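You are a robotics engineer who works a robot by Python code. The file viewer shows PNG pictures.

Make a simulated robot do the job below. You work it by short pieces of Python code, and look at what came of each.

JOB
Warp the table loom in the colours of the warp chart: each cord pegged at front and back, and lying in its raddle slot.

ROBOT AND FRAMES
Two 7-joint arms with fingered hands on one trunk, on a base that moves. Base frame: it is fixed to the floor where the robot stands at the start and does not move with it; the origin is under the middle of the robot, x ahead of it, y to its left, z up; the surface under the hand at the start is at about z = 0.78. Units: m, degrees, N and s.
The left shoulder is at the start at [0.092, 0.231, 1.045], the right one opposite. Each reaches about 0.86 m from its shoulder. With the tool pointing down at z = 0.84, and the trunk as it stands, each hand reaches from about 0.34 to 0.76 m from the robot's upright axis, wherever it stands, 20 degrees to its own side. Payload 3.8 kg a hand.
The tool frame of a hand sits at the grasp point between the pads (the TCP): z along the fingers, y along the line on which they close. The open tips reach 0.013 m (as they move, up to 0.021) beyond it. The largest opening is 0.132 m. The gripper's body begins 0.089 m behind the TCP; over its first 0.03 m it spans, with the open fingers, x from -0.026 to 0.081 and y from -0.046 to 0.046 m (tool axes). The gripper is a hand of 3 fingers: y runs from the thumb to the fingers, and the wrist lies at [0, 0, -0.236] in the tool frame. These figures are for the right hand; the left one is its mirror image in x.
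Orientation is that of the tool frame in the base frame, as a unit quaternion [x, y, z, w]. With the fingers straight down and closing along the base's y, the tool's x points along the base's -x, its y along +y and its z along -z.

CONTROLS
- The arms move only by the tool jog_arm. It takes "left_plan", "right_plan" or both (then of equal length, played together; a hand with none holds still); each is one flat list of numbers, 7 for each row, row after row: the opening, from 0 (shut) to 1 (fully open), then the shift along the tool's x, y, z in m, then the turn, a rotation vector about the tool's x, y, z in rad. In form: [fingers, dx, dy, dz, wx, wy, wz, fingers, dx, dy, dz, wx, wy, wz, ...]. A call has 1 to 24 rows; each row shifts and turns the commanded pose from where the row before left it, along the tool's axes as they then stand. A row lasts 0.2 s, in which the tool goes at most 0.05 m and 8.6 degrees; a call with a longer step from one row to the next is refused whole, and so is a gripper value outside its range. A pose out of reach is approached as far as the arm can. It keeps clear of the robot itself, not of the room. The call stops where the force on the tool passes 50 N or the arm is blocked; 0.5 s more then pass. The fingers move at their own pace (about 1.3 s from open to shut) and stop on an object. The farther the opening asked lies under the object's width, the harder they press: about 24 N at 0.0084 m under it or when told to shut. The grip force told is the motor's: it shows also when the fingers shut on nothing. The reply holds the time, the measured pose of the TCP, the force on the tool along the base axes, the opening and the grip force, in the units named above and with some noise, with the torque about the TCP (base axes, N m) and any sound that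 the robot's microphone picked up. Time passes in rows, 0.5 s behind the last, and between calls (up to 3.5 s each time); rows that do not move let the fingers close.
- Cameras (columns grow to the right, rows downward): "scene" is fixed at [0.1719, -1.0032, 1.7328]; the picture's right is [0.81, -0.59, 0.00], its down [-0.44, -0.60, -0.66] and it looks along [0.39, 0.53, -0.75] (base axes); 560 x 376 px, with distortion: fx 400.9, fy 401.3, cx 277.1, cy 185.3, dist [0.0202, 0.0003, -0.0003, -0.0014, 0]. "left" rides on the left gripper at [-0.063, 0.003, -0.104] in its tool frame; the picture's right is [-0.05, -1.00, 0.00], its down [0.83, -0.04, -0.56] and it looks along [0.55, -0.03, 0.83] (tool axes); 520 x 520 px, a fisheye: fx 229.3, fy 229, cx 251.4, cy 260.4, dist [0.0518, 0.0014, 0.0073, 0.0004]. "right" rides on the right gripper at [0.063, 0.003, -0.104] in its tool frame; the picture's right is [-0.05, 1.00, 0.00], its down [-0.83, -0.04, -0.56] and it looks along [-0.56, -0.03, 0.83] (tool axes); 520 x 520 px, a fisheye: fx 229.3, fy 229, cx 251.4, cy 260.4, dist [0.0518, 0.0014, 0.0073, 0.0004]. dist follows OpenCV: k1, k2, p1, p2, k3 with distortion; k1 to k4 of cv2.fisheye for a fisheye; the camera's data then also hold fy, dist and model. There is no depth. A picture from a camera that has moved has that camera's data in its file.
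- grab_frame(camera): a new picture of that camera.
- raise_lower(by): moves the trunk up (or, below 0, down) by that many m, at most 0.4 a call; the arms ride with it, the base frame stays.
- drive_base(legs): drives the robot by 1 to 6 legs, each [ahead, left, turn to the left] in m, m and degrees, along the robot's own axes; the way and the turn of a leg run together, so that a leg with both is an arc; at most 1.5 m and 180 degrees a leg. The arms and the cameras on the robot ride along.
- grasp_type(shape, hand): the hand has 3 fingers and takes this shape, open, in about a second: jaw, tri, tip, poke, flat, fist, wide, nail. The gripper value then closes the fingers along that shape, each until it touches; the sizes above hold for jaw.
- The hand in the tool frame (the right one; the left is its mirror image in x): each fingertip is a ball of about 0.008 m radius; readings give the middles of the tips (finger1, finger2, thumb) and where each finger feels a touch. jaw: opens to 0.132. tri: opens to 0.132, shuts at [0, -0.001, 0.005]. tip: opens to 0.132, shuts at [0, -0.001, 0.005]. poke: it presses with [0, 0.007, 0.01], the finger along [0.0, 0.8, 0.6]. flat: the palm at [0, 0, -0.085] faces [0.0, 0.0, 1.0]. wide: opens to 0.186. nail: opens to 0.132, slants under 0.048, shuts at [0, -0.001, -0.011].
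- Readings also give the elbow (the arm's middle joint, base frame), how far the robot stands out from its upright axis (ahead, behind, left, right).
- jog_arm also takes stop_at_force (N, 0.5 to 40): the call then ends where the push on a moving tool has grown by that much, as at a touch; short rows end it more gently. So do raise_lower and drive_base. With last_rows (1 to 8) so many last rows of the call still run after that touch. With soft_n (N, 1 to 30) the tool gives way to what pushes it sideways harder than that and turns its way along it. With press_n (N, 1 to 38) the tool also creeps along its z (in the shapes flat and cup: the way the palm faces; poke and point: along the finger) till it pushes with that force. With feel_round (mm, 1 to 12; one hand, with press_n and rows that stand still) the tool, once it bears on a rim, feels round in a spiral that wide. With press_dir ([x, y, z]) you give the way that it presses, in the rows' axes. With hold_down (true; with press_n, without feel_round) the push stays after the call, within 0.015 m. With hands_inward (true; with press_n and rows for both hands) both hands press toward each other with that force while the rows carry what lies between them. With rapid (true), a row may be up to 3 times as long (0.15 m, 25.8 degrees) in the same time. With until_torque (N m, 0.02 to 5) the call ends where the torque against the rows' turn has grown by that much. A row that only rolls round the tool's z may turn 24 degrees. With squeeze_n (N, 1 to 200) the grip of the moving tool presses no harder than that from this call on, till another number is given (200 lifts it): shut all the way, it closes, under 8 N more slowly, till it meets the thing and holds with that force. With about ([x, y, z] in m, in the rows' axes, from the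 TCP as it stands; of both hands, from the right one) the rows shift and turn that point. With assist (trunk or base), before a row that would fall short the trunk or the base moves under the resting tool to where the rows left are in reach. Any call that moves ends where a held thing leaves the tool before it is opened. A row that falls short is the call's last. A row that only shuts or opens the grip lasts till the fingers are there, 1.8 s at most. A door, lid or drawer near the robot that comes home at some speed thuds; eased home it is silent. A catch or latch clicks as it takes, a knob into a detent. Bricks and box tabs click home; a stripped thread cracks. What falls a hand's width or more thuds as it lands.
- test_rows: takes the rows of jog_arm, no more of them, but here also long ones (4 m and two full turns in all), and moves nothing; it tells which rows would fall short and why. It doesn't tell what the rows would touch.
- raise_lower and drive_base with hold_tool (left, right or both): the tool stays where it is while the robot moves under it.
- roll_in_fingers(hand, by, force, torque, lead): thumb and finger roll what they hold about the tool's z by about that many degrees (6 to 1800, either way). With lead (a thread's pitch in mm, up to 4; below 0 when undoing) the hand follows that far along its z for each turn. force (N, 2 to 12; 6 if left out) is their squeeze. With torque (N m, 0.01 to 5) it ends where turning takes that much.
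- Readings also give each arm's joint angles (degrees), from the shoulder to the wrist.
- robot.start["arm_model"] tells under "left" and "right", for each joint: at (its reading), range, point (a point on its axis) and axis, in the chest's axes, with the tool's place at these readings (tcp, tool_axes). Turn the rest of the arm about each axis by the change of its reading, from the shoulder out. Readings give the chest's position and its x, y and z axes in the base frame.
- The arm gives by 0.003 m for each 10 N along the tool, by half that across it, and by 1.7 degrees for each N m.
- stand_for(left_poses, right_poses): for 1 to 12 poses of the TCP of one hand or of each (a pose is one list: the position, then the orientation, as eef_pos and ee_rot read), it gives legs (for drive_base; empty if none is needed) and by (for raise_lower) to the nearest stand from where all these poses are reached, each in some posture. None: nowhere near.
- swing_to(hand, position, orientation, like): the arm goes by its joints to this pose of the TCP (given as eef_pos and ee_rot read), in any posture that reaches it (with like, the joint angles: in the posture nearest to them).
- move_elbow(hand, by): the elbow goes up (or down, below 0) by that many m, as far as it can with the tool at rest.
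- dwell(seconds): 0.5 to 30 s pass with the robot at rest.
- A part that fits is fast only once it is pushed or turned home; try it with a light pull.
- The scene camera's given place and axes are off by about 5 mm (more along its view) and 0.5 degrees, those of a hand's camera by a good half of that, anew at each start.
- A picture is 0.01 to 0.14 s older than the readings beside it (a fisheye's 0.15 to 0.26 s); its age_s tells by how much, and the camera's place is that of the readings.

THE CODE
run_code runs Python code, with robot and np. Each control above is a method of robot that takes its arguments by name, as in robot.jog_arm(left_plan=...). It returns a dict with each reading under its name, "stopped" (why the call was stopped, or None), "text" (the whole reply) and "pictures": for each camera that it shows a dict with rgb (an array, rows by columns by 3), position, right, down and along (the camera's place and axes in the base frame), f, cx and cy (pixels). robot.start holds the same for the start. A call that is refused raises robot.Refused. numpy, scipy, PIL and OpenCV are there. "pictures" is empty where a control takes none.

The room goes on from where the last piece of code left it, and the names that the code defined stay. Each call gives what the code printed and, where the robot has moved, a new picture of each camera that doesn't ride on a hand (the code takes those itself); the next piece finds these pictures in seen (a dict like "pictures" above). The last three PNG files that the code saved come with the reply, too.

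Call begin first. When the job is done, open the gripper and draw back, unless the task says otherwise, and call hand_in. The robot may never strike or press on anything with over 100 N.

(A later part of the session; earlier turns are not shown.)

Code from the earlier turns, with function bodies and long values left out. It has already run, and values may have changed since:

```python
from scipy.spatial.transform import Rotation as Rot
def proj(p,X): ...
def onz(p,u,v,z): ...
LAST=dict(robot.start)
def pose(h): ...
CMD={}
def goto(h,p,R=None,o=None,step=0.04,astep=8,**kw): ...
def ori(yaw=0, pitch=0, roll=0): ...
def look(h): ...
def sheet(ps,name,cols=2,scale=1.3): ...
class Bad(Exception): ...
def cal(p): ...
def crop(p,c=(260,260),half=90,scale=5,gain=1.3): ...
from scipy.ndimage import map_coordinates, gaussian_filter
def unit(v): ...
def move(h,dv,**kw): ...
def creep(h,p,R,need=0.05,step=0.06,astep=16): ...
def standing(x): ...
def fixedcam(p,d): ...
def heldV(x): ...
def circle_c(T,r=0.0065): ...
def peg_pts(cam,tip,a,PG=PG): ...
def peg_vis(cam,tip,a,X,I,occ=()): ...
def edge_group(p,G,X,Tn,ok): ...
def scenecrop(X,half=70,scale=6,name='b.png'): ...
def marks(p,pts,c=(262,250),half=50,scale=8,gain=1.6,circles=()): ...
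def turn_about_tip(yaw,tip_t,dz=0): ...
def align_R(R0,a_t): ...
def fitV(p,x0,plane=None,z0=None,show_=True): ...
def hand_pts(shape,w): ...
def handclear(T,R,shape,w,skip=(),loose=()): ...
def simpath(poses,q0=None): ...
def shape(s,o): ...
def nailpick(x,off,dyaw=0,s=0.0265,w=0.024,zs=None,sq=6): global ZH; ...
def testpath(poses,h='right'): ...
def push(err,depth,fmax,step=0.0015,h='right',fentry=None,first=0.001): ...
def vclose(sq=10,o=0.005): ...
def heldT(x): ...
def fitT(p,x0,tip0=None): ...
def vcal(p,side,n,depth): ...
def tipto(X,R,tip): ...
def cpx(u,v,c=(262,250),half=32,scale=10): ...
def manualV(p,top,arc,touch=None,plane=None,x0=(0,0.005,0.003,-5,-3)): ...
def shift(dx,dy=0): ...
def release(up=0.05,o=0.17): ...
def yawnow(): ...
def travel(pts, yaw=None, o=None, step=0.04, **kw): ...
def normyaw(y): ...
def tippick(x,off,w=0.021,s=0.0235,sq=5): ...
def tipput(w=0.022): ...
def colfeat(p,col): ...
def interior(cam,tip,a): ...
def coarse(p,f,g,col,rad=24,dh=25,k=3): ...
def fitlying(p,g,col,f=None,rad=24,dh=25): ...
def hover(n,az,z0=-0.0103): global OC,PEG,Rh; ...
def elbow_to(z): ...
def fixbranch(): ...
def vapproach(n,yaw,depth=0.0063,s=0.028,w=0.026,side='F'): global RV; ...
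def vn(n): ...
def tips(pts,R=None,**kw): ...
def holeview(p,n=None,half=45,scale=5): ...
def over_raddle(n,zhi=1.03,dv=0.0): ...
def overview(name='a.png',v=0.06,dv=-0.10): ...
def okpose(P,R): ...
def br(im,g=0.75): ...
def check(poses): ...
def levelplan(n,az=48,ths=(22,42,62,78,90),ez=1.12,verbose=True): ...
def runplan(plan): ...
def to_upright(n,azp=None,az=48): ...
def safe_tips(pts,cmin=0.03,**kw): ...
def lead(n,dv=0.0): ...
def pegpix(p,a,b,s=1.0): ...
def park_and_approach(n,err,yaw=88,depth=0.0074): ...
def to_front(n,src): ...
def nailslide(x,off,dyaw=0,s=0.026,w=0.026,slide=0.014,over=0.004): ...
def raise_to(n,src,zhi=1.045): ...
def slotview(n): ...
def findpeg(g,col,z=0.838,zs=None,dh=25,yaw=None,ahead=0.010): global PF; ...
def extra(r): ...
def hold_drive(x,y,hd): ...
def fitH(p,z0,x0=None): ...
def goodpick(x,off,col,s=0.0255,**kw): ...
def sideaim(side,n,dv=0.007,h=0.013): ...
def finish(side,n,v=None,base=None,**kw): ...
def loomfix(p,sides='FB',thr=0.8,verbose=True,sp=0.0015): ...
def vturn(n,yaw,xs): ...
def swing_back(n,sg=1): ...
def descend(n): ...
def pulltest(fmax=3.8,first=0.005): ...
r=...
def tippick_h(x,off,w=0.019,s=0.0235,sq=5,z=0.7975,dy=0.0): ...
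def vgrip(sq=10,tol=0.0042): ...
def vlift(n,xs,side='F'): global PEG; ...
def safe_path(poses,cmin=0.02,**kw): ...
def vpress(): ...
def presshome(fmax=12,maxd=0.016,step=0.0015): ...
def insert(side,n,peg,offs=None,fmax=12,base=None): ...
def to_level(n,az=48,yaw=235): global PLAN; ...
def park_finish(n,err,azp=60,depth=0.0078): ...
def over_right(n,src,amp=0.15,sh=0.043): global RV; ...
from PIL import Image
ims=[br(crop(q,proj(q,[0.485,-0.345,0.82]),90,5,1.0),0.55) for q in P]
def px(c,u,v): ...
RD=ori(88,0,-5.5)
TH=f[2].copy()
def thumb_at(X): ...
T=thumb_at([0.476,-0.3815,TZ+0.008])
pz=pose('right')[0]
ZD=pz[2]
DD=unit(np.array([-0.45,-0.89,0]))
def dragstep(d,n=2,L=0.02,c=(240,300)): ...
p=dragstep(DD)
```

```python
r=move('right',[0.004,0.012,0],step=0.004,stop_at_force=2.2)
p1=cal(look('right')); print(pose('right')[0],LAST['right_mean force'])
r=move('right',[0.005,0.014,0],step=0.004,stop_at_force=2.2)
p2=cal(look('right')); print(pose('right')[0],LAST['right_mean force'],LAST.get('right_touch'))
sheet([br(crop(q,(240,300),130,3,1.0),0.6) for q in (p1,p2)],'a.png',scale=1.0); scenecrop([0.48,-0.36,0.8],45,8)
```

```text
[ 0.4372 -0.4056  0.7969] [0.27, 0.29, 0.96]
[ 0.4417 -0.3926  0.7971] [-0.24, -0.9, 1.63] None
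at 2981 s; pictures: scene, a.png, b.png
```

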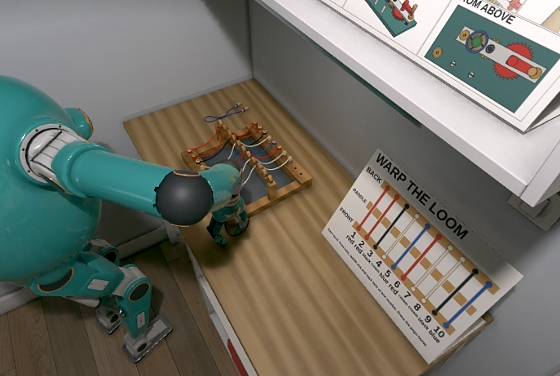

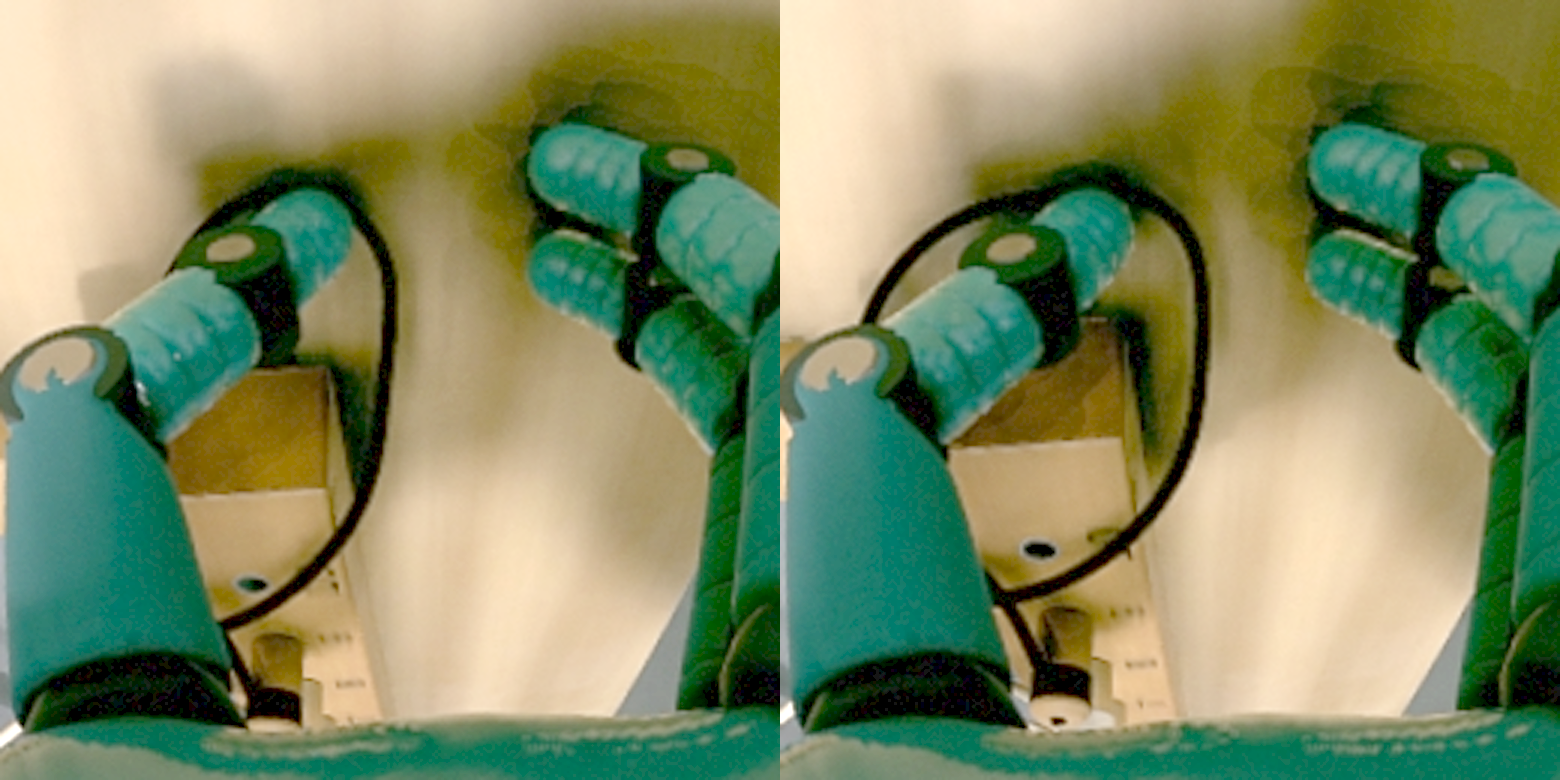

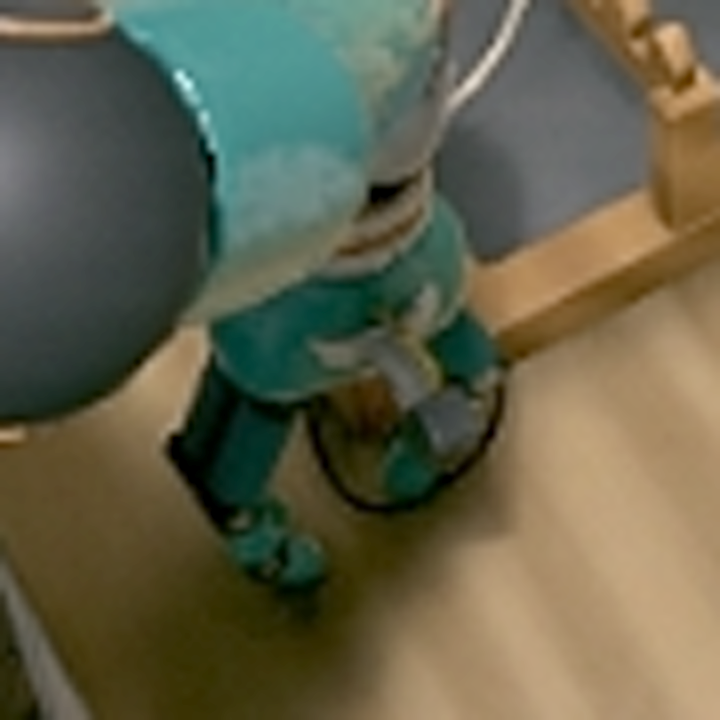

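```python
move('right',[0,0,0.0012])
Xt=CMD['right'][0]+RD.apply(TH)
pa=cal(look('right'))
RD=ori(58,0,-5.5); T=thumb_at(Xt); print(handclear(T,RD,'tip',0.033))
goto('right',T,RD,step=0.006,astep=5,stop_at_force=2.5)
pb=cal(look('right')); print(pose('right')[0],LAST['right_mean force'],LAST.get('right_touch'))
sheet([br(crop(q,(260,300),130,3,1.0),0.6) for q in (pa,pb)],'a.png',scale=1.0); scenecrop([0.48,-0.36,0.8],45,8)
```

```text
(17.8, 'fbeam')
[ 0.4463 -0.3793  0.7987] [0.28, -0.37, 0.33] None
at 2984 s; pictures: scene, a.png, b.png
```

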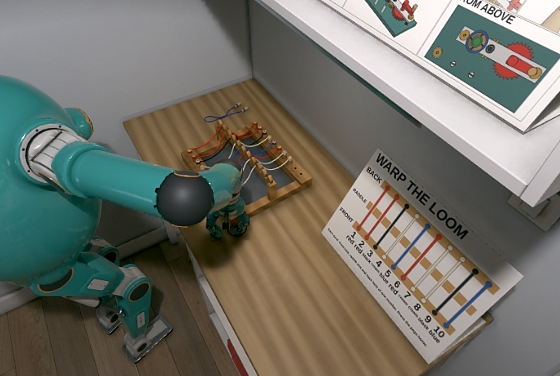

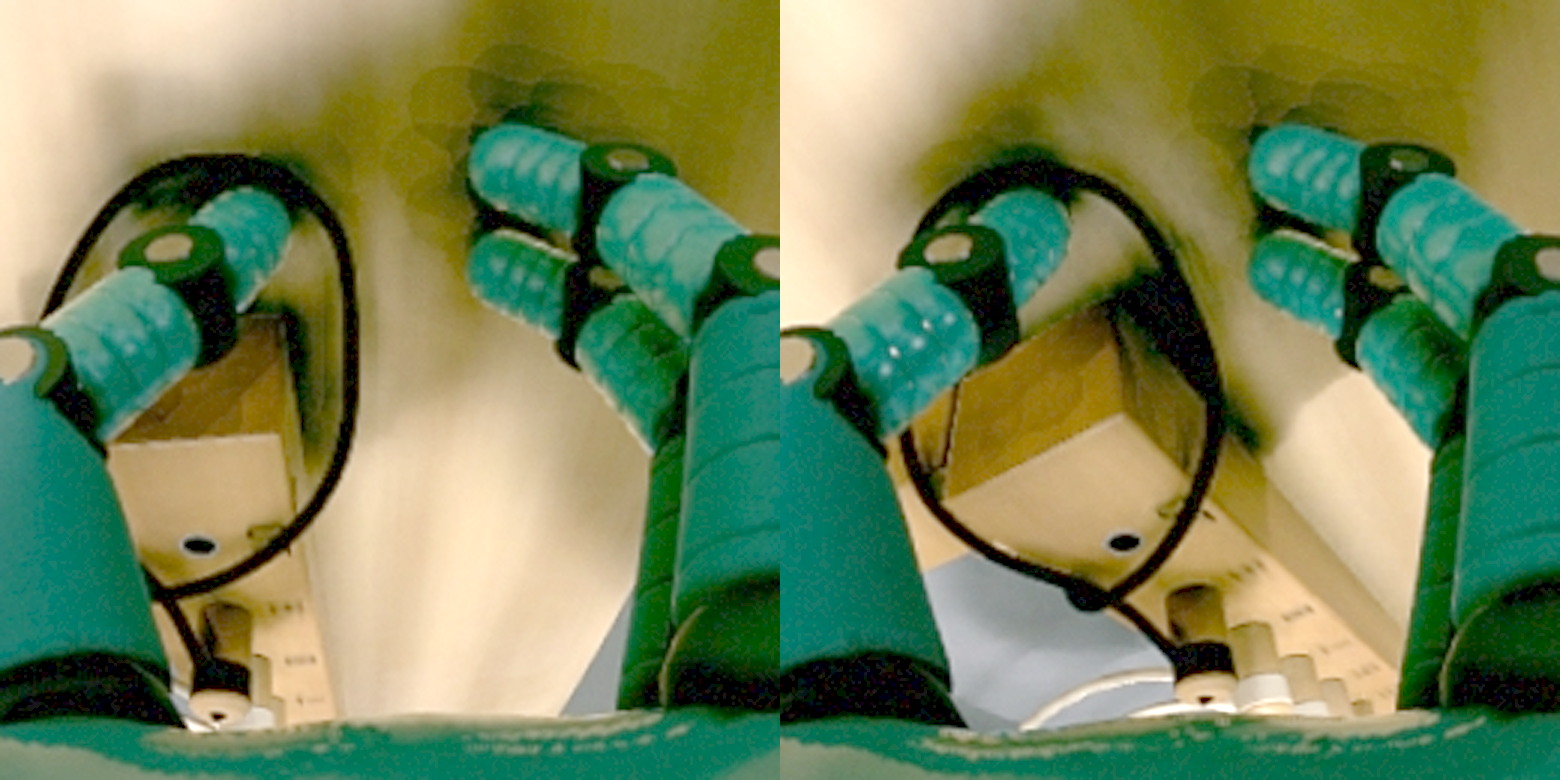

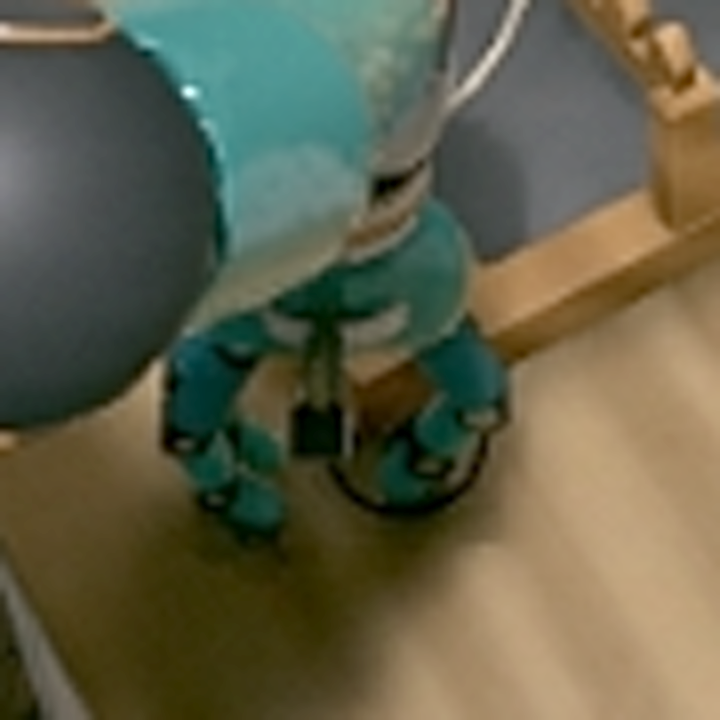

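```python
pa=cal(look('right'))
RD=ori(88,0,-5.5); T=thumb_at(Xt+[0,0.002,0])
goto('right',T,RD,step=0.006,astep=5,stop_at_force=2.5)
pb=cal(look('right'))
ims=[br(crop(q,(260,300),130,3,1.0),0.6) for q in (pa,pb)]
def strand(pa,pb,rows,c0,c1,zs=np.arange(0.775,0.85,0.0005)):
    ga=gaussian_filter(pa['rgb'].astype(float).mean(2),0.6); gb=gaussian_filter(pb['rgb'].astype(float).mean(2),0.6); out=[]
    for v in rows:
        us=np.arange(c0,c1,0.25); val=map_coordinates(ga,[np.full_like(us,v),us],order=1); m=np.where(val<val.min()+8)[0]
        m=m[m>m.max()-24]; u=us[m].mean()
        X=np.array([onz(pa,u,v,z) for z in zs]); q=proj(pb,X); val=map_coordinates(gb,[q[:,1],q[:,0]],order=1); m=np.where(val<val.min()+8)[0]
        print((u.round(1),v),X[int(np.median(m))].round(4),zs[m].min().round(4),zs[m].max().round(4),val.min().round())
strand(pa,pb,range(232,370,10),232,281)
sheet(ims,'a.png',scale=1.0)
```

```text
(np.float64(239.6), 232) [ 0.4517 -0.3857  0.781 ] 0.775 0.7875 0.0
(np.float64(249.9), 242) [ 0.4505 -0.3767  0.782 ] 0.776 0.7885 0.0
(np.float64(259.6), 252) [ 0.4502 -0.3657  0.78  ] 0.775 0.785 0.0
(np.float64(261.9), 262) [ 0.451  -0.3644  0.7895] 0.784 0.795 0.0
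(np.float64(266.1), 272) [ 0.4518 -0.3594  0.794 ] 0.789 0.799 0.0
(np.float64(269.9), 282) [ 0.4529 -0.3548  0.7985] 0.7795 0.8035 0.0
(np.float64(272.6), 292) [ 0.4549 -0.3492  0.8015] 0.775 0.8075 0.0
(np.float64(277.9), 302) [ 0.4583 -0.3352  0.797 ] 0.775 0.806 0.0
(np.float64(277.9), 312) [ 0.4597 -0.3366  0.8065] 0.803 0.81 0.0
(np.float64(272.6), 322) [ 0.4627 -0.3416  0.8165] 0.814 0.8195 1.0
(np.float64(269.6), 332) [ 0.4675 -0.3382  0.8195] 0.816 0.823 0.0
(np.float64(264.6), 342) [ 0.4731 -0.3361  0.823 ] 0.8195 0.827 1.0
(np.float64(258.2), 352) [ 0.4805 -0.3323  0.825 ] 0.8215 0.829 0.0
(np.float64(249.4), 362) [ 0.497  -0.3173  0.8185] 0.787 0.8325 1.0
at 2987 s; pictures: scene, a.png
```

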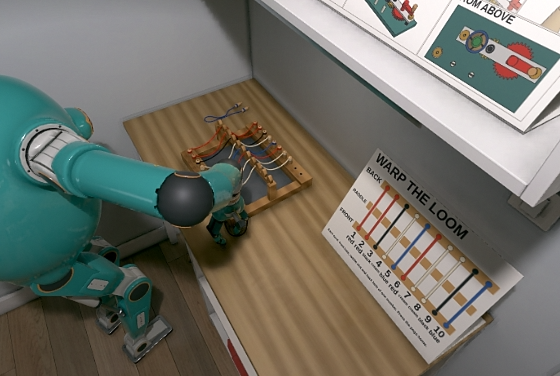

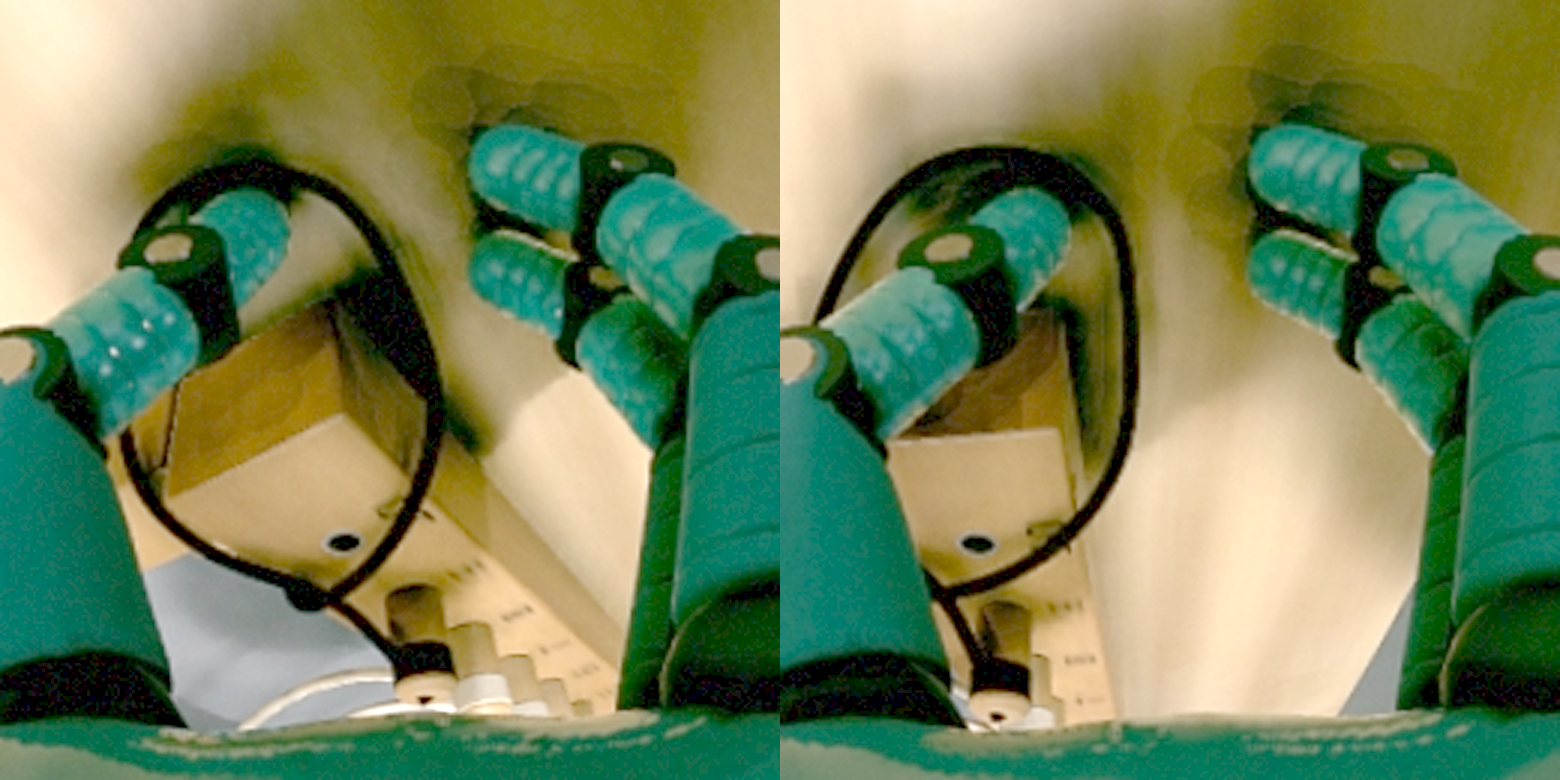

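```python
def thumbpath(pts,z=None,f=2.3):
    for X in pts:
        T=thumb_at([X[0],X[1],0]); T[2]=ZD if z is None else z
        r=goto('right',T,RD,step=0.004,stop_at_force=f)
        if r['stopped']: print('stopped at',pose('right')[0]+RD.apply(TH)); break
    p=cal(look('right')); print('thumb',(pose('right')[0]+RD.apply(TH)).round(4),LAST['right_mean force'],LAST.get('right_touch'))
    return p
ZD=0.7972
q1=thumbpath([(0.470,-0.393),(0.475,-0.411),(0.485,-0.418)])
q2=thumbpath([(0.505,-0.420)])
sheet([br(crop(q,(240,300),130,3,1.0),0.6) for q in (q1,q2)],'a.png',scale=1.0); scenecrop([0.48,-0.36,0.8],45,8)
```

```text
thumb [ 0.4849 -0.4197  0.7929] [-0.2, 0.39, 0.61] None
thumb [ 0.5056 -0.4208  0.7905] [-0.41, -0.45, 1.24] [None, None, [-0.0006, -0.0284, 0.0139]]
at 2993 s; pictures: scene, a.png, b.png
```

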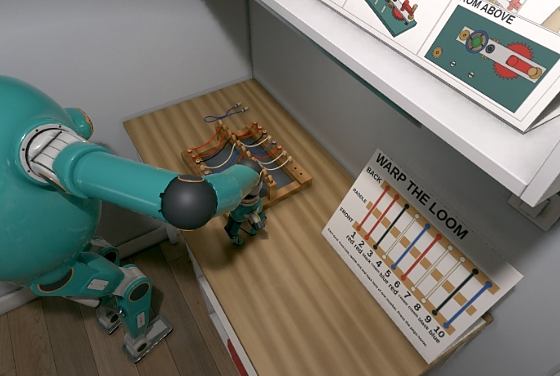

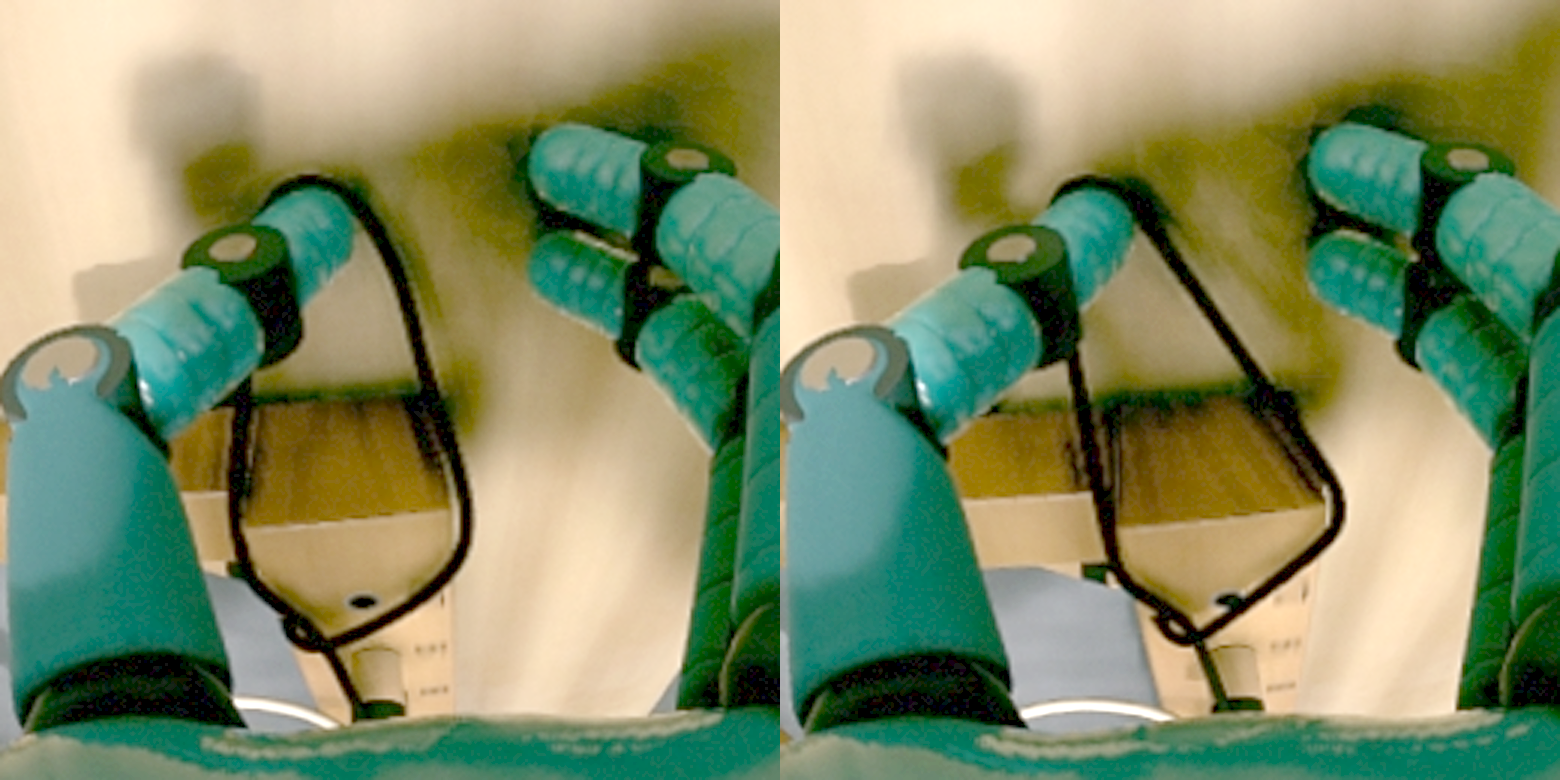

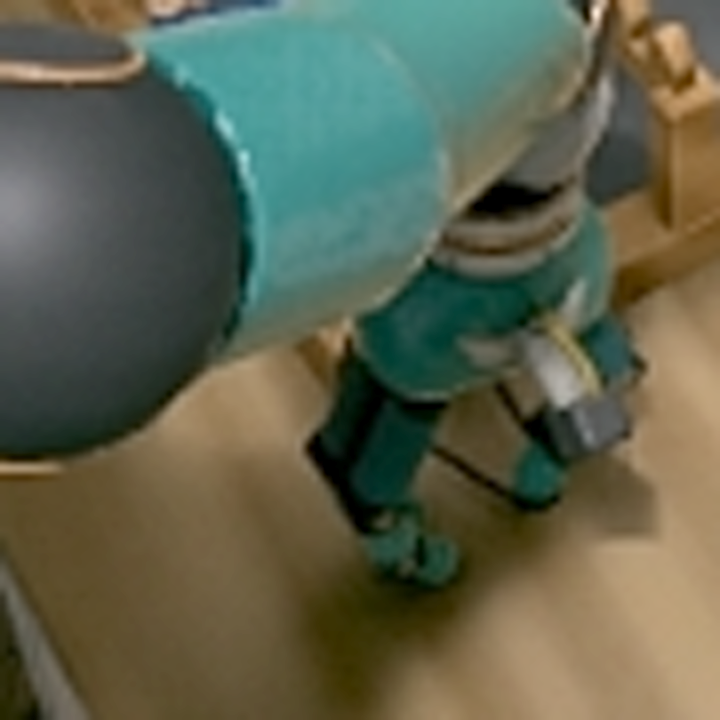

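```python
def thumbpose(X,R): return np.array(X,float)-R.apply(TH),R
Xn=pose('right')[0]+RD.apply(TH); print(Xn)
zb=ZD+RD.apply(TH)[2]
plan=[thumbpose([0.487,-0.419,zb],ori(120,0,-5.5)),thumbpose([0.472,-0.417,zb],ori(150,0,-5.5)),thumbpose([0.472,-0.4175,zb+0.002],ori(150,0,-22)),thumbpose([0.471,-0.419,zb+0.012],ori(150,0,-40)),thumbpose([0.465,-0.425,0.85],ori(150,0,-40)),thumbpose([0.44,-0.46,0.90],ori(150,0,-40))]
check(plan); print([handclear(T,R,'tip',0.033) for T,R in plan])
```

```text
[ 0.5056 -0.4208  0.7905]
every row is in reach
[ 0.466 -0.431  0.797] [ 27. 108. -46. 120. -90.  56.  13.] 0.0 (0.004, 'table/tip')
[ 0.46  -0.438  0.797] [ 26. 110. -47. 122. -95.  54. -13.] 0.0 (0.004, 'table/tip')
[ 0.461 -0.436  0.806] [  34.   95.  -43.  120. -102.   86.   -6.] 0.0 (-0.001, 'frame/knuckle')
[ 0.463 -0.434  0.822] [  44.   81.  -49.  114. -106.  113.   -2.] 0.0 (-0.009, 'frame/knuckle')
[ 0.457 -0.44   0.869] [  46.   87.  -45.  118. -101.  115.   -2.] 0.0 (0.037, 'frame/knuckle')
[ 0.432 -0.475  0.919] [ 41. 102. -41. 124. -93. 110.  -5.] 0.0 (0.096, 'frame/knuckle')
[(27.4, 'fbeam'), (15.6, 'fbeam'), (2.9, 'fbeam'), (-4.4, 'fbeam'), (38.1, 'fbeam'), (98.4, 'fbeam')]
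at 2993 s; pictures: scene
```

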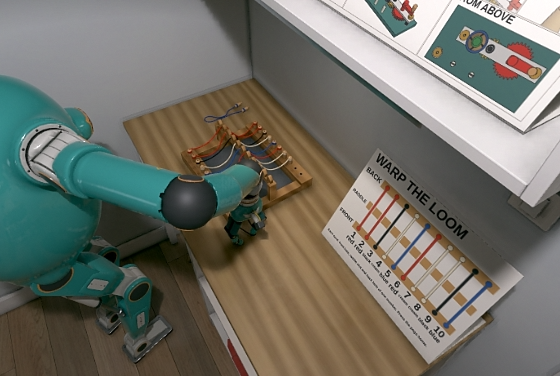

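```python
def RX(a,yaw,roll=-5.5): return Rot.from_euler('x',-a,degrees=True)*ori(yaw,0,roll)
plan=[thumbpose([0.487,-0.4195,zb],RX(0,110)),thumbpose([0.475,-0.4185,zb],RX(0,125)),thumbpose([0.475,-0.419,zb+0.002],RX(12,125,-8)),thumbpose([0.475,-0.4205,zb+0.008],RX(24,125,-12)),thumbpose([0.474,-0.423,zb+0.018],RX(28,125,-20))]
check(plan); print([handclear(T,R,'tip',0.033) for T,R in plan])
ims=[]
for i,(T,R) in enumerate(plan[:4]):
    r=goto('right',T,R,step=0.005,astep=4,stop_at_force=2.5); RD=R
    p=cal(look('right')); print(r['stopped'],'thumb',(pose('right')[0]+pose('right')[1].apply(TH)).round(4),LAST['right_mean force'],LAST.get('right_touch'))
    ims.append(br(crop(p,(240,270),90,3,1.0),0.6))
    if r['stopped']: break
sheet(ims,'a.png',scale=1.0); scenecrop([0.48,-0.38,0.8],45,8)
```

```text
every row is in reach
[ 0.464 -0.428  0.797] [ 27. 108. -46. 120. -89.  56.  22.] 0.0 (0.004, 'table/tip')
[ 0.455 -0.433  0.797] [ 26. 109. -47. 122. -91.  54.  10.] 0.0 (0.004, 'table/tip')
[ 0.456 -0.431  0.803] [  31.   99.  -44.  124. -104.   78.   23.] 0.0 (0.01, 'table/tip')
[ 0.456 -0.429  0.813] [  39.   87.  -46.  123. -111.  102.   31.] 0.0 (0.004, 'frame/knuckle')
[ 0.456 -0.429  0.826] [  47.   81.  -52.  117. -109.  115.   33.] 0.0001 (0.004, 'frame/knuckle')
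[(32.3, 'fbeam'), (24.5, 'fbeam'), (14.3, 'fbeam'), (6.9, 'fbeam'), (7.7, 'fbeam')]
None thumb [ 0.4857 -0.4193  0.7919] [-0.17, 0.46, 0.02] None
None thumb [ 0.4728 -0.4172  0.7907] [-0.05, -0.12, -0.07] None
None thumb [ 0.4748 -0.4199  0.7938] [0.06, -0.12, -0.11] None
None thumb [ 0.4756 -0.4215  0.7992] [0.46, 0.14, -0.14] None
at 3001 s; pictures: scene, a.png, b.png
```

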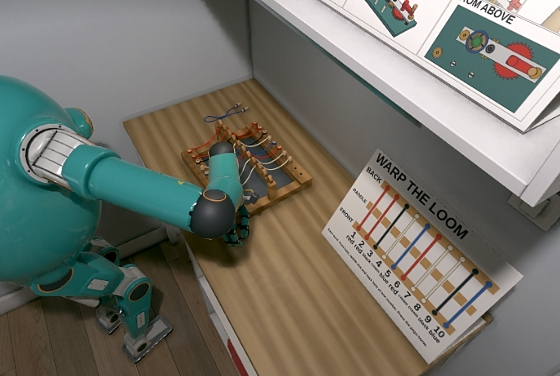

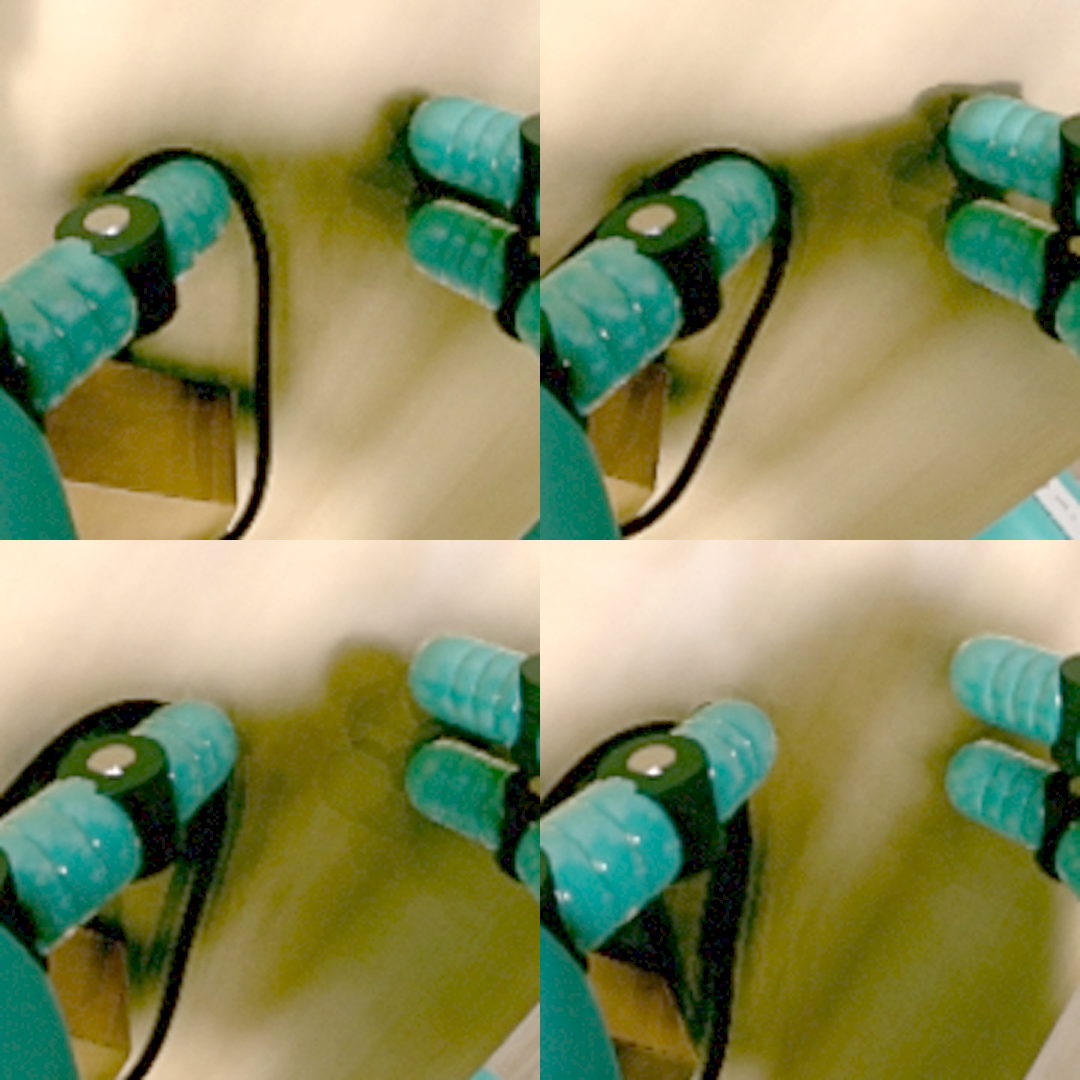

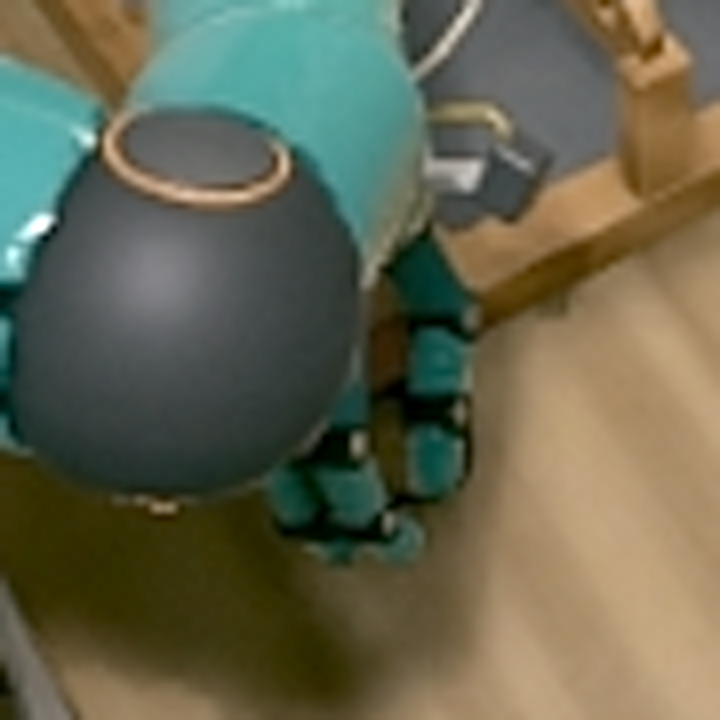

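```python
goto('right',CMD['right'][0]+[-0.005,-0.015,0.05],step=0.012)
goto('right',[0.49,-0.40,0.90],ori(88),step=0.02)
shape('tip',0.6)
P=[]
for pos in ([0.49,-0.33,0.895],[0.545,-0.315,0.93]):
    print(handclear(pos,ori(88),'tip',0.08))
    safe_path([(pos,ori(88))])
    P.append(cal(look('right')))
C=[proj(q,[0.51,-0.335,0.81]) for q in P]
ims=[br(crop(q,c,75,6,1.0),0.55) for q,c in zip(P,C)]
sheet(ims,'a.png',cols=2,scale=1.0)
```

```text
(44.1, 'raddle')
[ 40. 105. -33. 129. -85.  73.  59.] (0.112, 'raddle/palm')
(16.4, 'raddle')
[ 51.  94. -34. 118. -85.  87.  57.] (0.115, 'raddle/palm')
at 3008 s; pictures: scene, a.png
```

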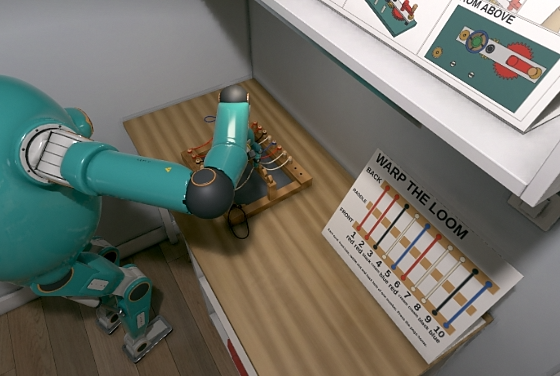

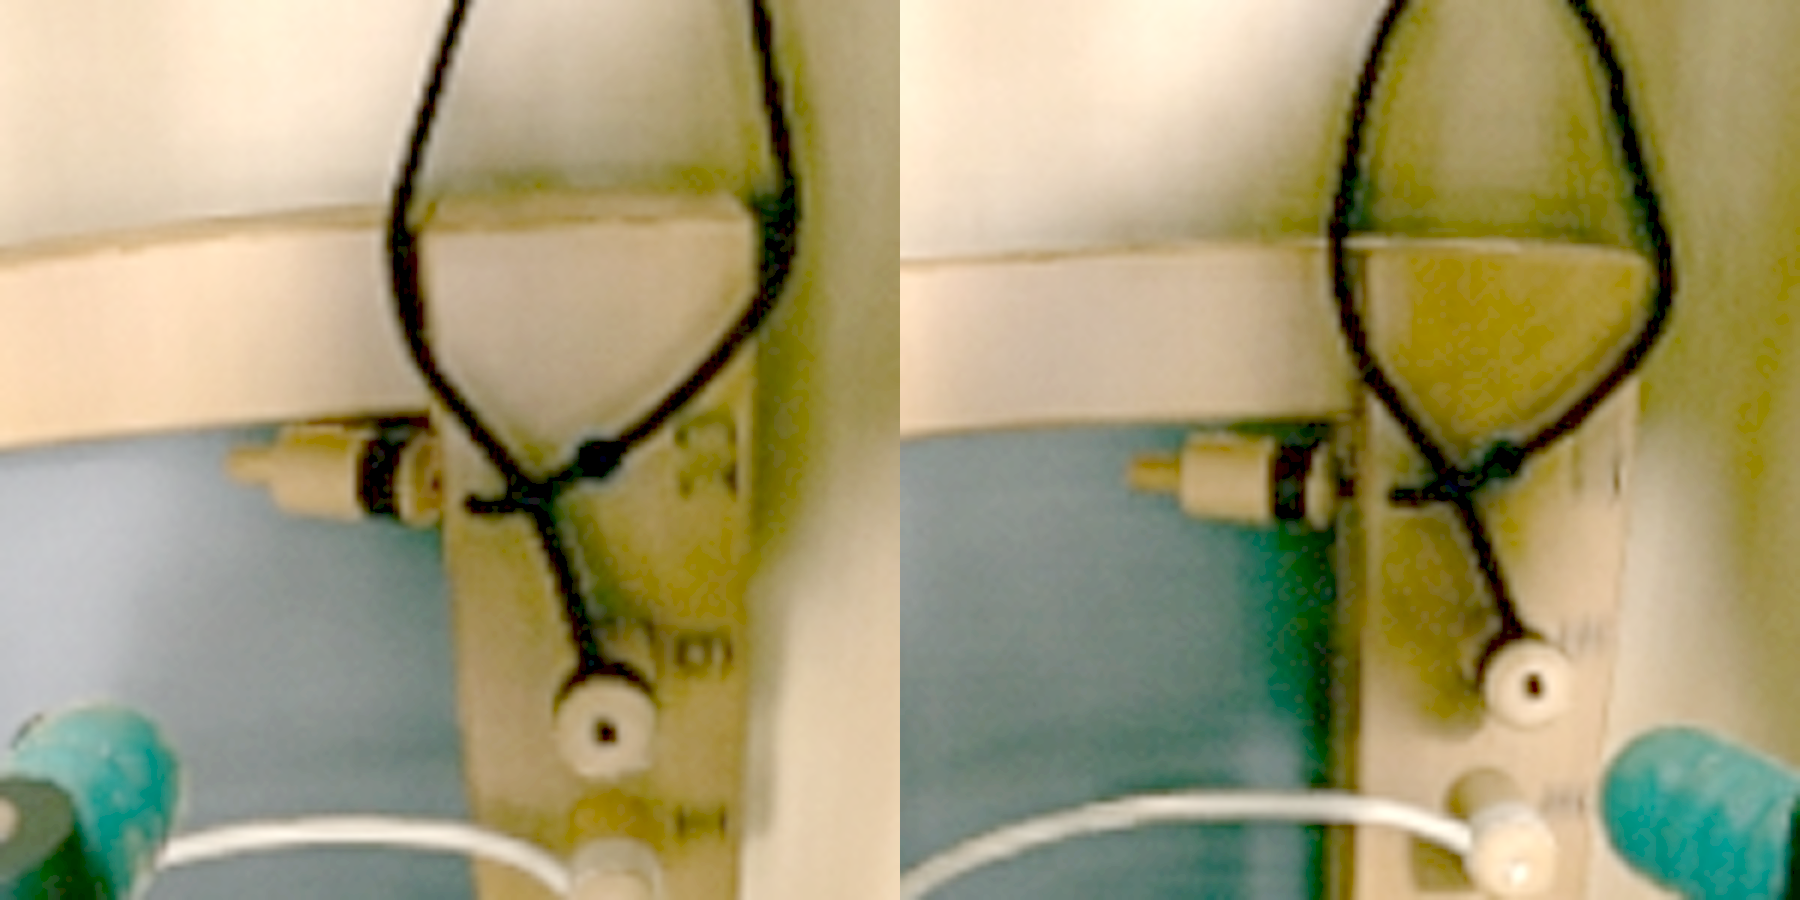

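```python
Q=[]
for pos in ([0.52,-0.375,0.885],[0.455,-0.375,0.885]):
    safe_path([(pos,ori(88))]); Q.append(cal(look('right')))
C=[proj(q,[0.485,-0.38,0.80]) for q in Q]; print(C)
ims=[br(crop(q,c,75,6,1.0),0.55) for q,c in zip(Q,C)]
sheet(ims,'a.png',cols=2,scale=1.0)
gs=[gaussian_filter(q['rgb'].astype(float).mean(2),0.5) for q in Q]
for nm,xr in (('front',(0.445,0.478)),('rear',(0.492,0.525))):
    for y in np.arange(-0.366,-0.412,-0.005):
        xs,zs=np.meshgrid(np.arange(*xr,0.0003),np.arange(0.778,0.83,0.0004)); X=np.stack([xs,np.full_like(xs,y),zs],-1)
        val=sum(map_coordinates(g,[proj(q,X)[...,1],proj(q,X)[...,0]],order=1) for g,q in zip(gs,Q)); m=val<val.min()+15
        print(nm,round(y,3),'x %.4f z %.4f +-%.4f'%(xs[m].mean(),zs[m].mean(),zs[m].std()),val.min().round())
```

```text
[ 37. 107. -36. 120. -83.  69.  48.] (0.084, 'raddle/palm')
[ 32. 121. -41. 133. -80.  54.  51.] (0.11, 'shelf/upper')
[array([292.5738, 189.5327]), array([218.9783, 195.7861])]
front -0.366 x 0.4592 z 0.8021 +-0.0137 1.0
front -0.371 x 0.4587 z 0.7979 +-0.0115 2.0
front -0.376 x 0.4585 z 0.7959 +-0.0103 2.0
front -0.381 x 0.4584 z 0.7958 +-0.0102 2.0
front -0.386 x 0.4582 z 0.7961 +-0.0103 3.0
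front -0.391 x 0.4581 z 0.7940 +-0.0097 6.0
front -0.396 x 0.4583 z 0.7909 +-0.0079 3.0
front -0.401 x 0.4588 z 0.7925 +-0.0084 6.0
front -0.406 x 0.4606 z 0.7892 +-0.0068 7.0
front -0.411 x 0.4639 z 0.7850 +-0.0030 5.0
rear -0.366 x 0.5104 z 0.8137 +-0.0087 2.0
rear -0.371 x 0.5115 z 0.8047 +-0.0144 3.0
rear -0.376 x 0.5091 z 0.8097 +-0.0096 2.0
rear -0.381 x 0.5063 z 0.8123 +-0.0082 2.0
rear -0.386 x 0.5039 z 0.8131 +-0.0101 2.0
rear -0.391 x 0.5020 z 0.8089 +-0.0111 5.0
rear -0.396 x 0.5012 z 0.7967 +-0.0094 8.0
rear -0.401 x 0.4995 z 0.7897 +-0.0027 7.0
rear -0.406 x 0.4971 z 0.7877 +-0.0024 7.0
rear -0.411 x 0.4938 z 0.7861 +-0.0028 9.0
at 3012 s; pictures: scene, a.png
```

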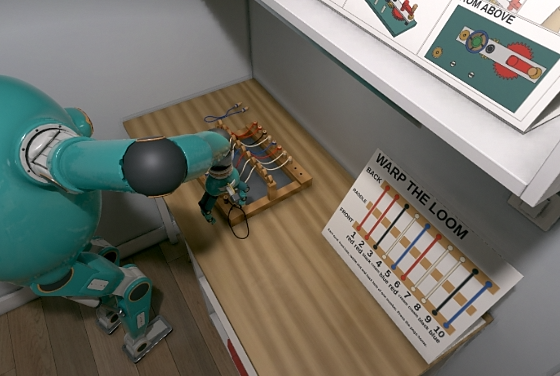

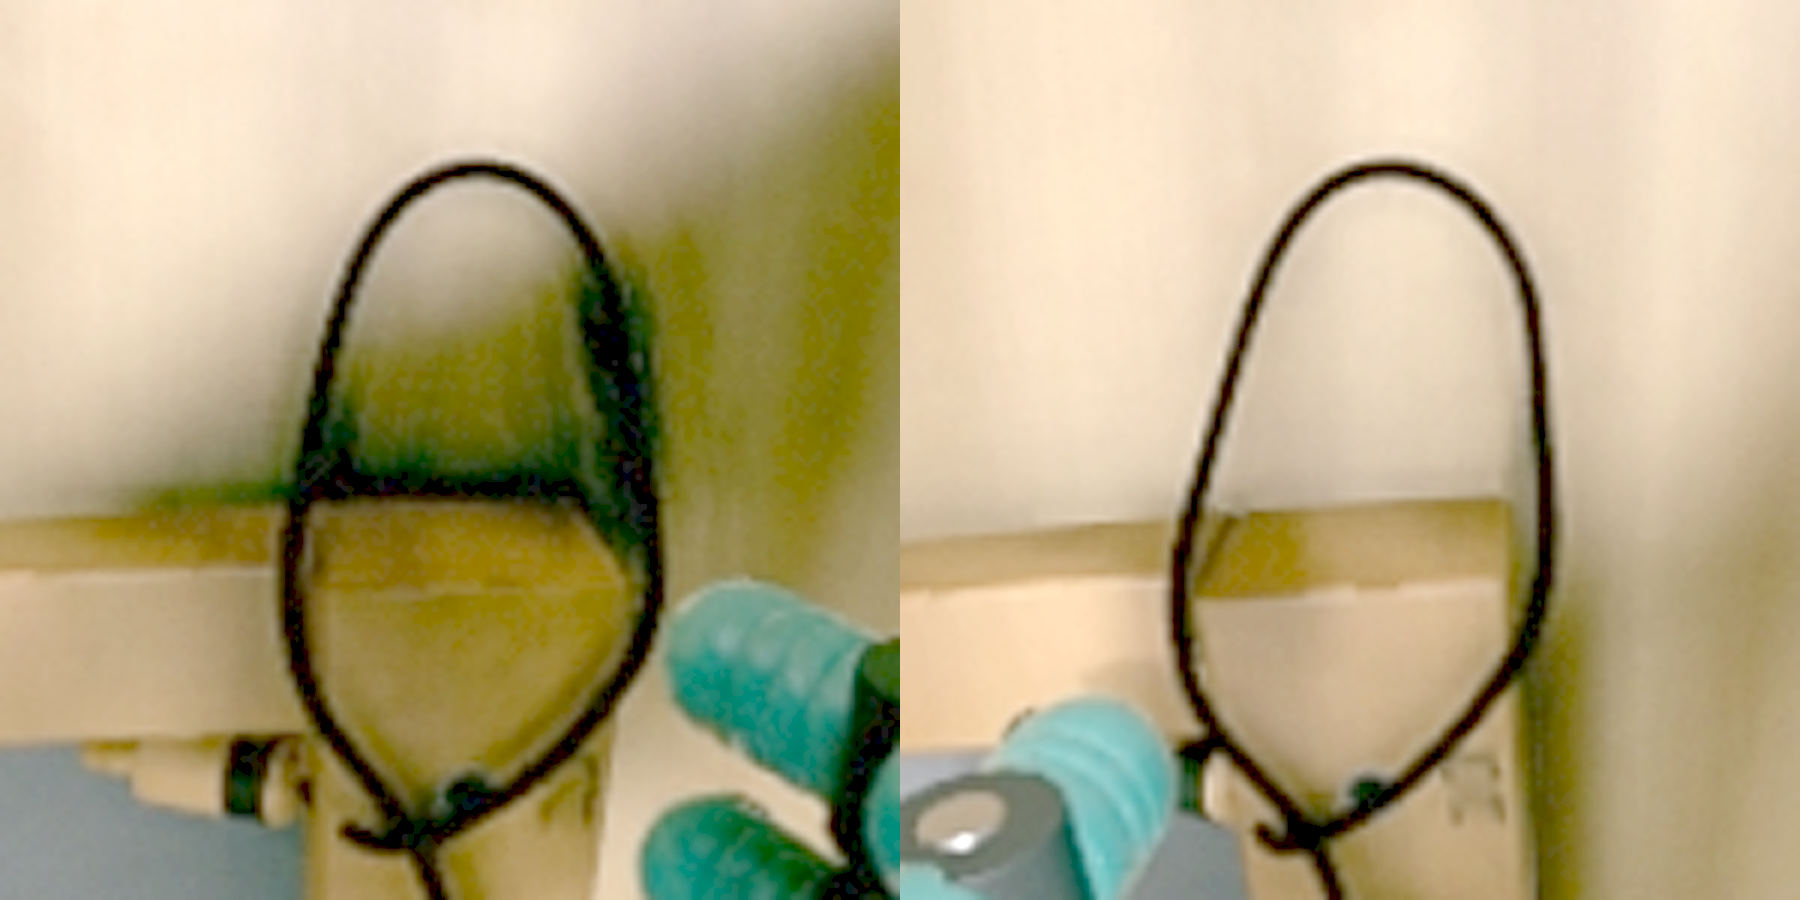

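```python
def px6(c,u,v): return np.array([int(c[0])-75+(u+0.5)/6-0.5, int(c[1])-75+(v+0.5)/6-0.5])
def polytri(qa,ca,A,qb,cb,B):
    B=np.array([px6(cb,*b) for b in B]); s=np.linspace(0,len(B)-1,400); Bd=np.stack([np.interp(s,range(len(B)),B[:,k]) for k in (0,1)],1)
    for a in A:
        zs=np.arange(0.77,0.84,0.0003); X=np.array([onz(qa,*px6(ca,*a),z) for z in zs]); q=proj(qb,X)
        d=np.linalg.norm(q[:,None]-Bd[None],axis=2).min(1); print(a,X[d.argmin()].round(4),d.min().round(2))
polytri(Q[0],C[0],[(600,707),(645,635),(655,580),(652,500),(640,400),(615,305),(580,232)],Q[1],C[1],[(480,795),(560,722),(622,655),(643,580),(647,480),(639,370),(628,290),(590,215),(540,175)])
print()
polytri(Q[0],C[0],[(325,720),(291,630),(293,530),(312,430),(333,340),(360,260),(400,205)],Q[1],C[1],[(370,790),(310,730),(283,660),(283,570),(305,470),(335,365),(370,270),(405,208),(450,173)])
```

```text
(600, 707) [ 0.4698 -0.3523  0.8282] 0.1
(645, 635) [ 0.462  -0.3596  0.8216] 0.1
(655, 580) [ 0.4594 -0.3657  0.8165] 0.08
(652, 500) [ 0.458  -0.3749  0.8087] 0.06
(640, 400) [ 0.4578 -0.3873  0.8   ] 0.07
(615, 305) [ 0.4585 -0.3991  0.7883] 0.09
(580, 232) [ 0.4627 -0.4095  0.7835] 0.05

(325, 720) [ 0.5075 -0.3525  0.827 ] 0.02
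(291, 630) [ 0.5111 -0.3621  0.818 ] 0.15
(293, 530) [ 0.5096 -0.3736  0.8096] 0.04
(312, 430) [ 0.5056 -0.3853  0.8006] 0.09
(333, 340) [ 0.5013 -0.3964  0.7925] 0.15
(360, 260) [ 0.4962 -0.4068  0.7856] 0.05
(400, 205) [ 0.4901 -0.4148  0.7865] 0.06
at 3012 s; pictures: none, as the robot has not moved
```

```python
shape('tip',0.0); print(LAST['right_fingertips'],LAST['right_grip_force'],LAST['right_width'])
shape('tip',0.17); print(LAST['right_fingertips'])
RD=ori(88); T=np.array([0.4560,-0.3812,0.7975]); print(handclear(T-[0,0,0.003],RD,'tip',0.0225))
goto('right',T+[0,0,0.05],RD,step=0.02)
r=goto('right',T+[0,0,0.001],RD,step=0.005,stop_at_force=1.8); print(r['stopped'],pose('right')[0])
p1=cal(look('right')); print(LAST.get('right_touch'),LAST['right_mean force'])
Image.fromarray(br(crop(p1,(255,280),100,4,1.0),0.6)).save('a.png')
```

```text
[[0.0125, 0.0033, 0.0052], [-0.0121, 0.0025, 0.0055], [-0.0002, -0.0055, 0.0037]] 6.2 0.0001
[[0.0111, 0.0188, 0.0065], [-0.0119, 0.0189, 0.0051], [-0.0002, -0.0205, 0.004]]
(4.5, 'fbeam')
None [ 0.4552 -0.3825  0.7974]
None [-0.28, 0.04, -0.09]
at 3021 s; pictures: scene, a.png
```

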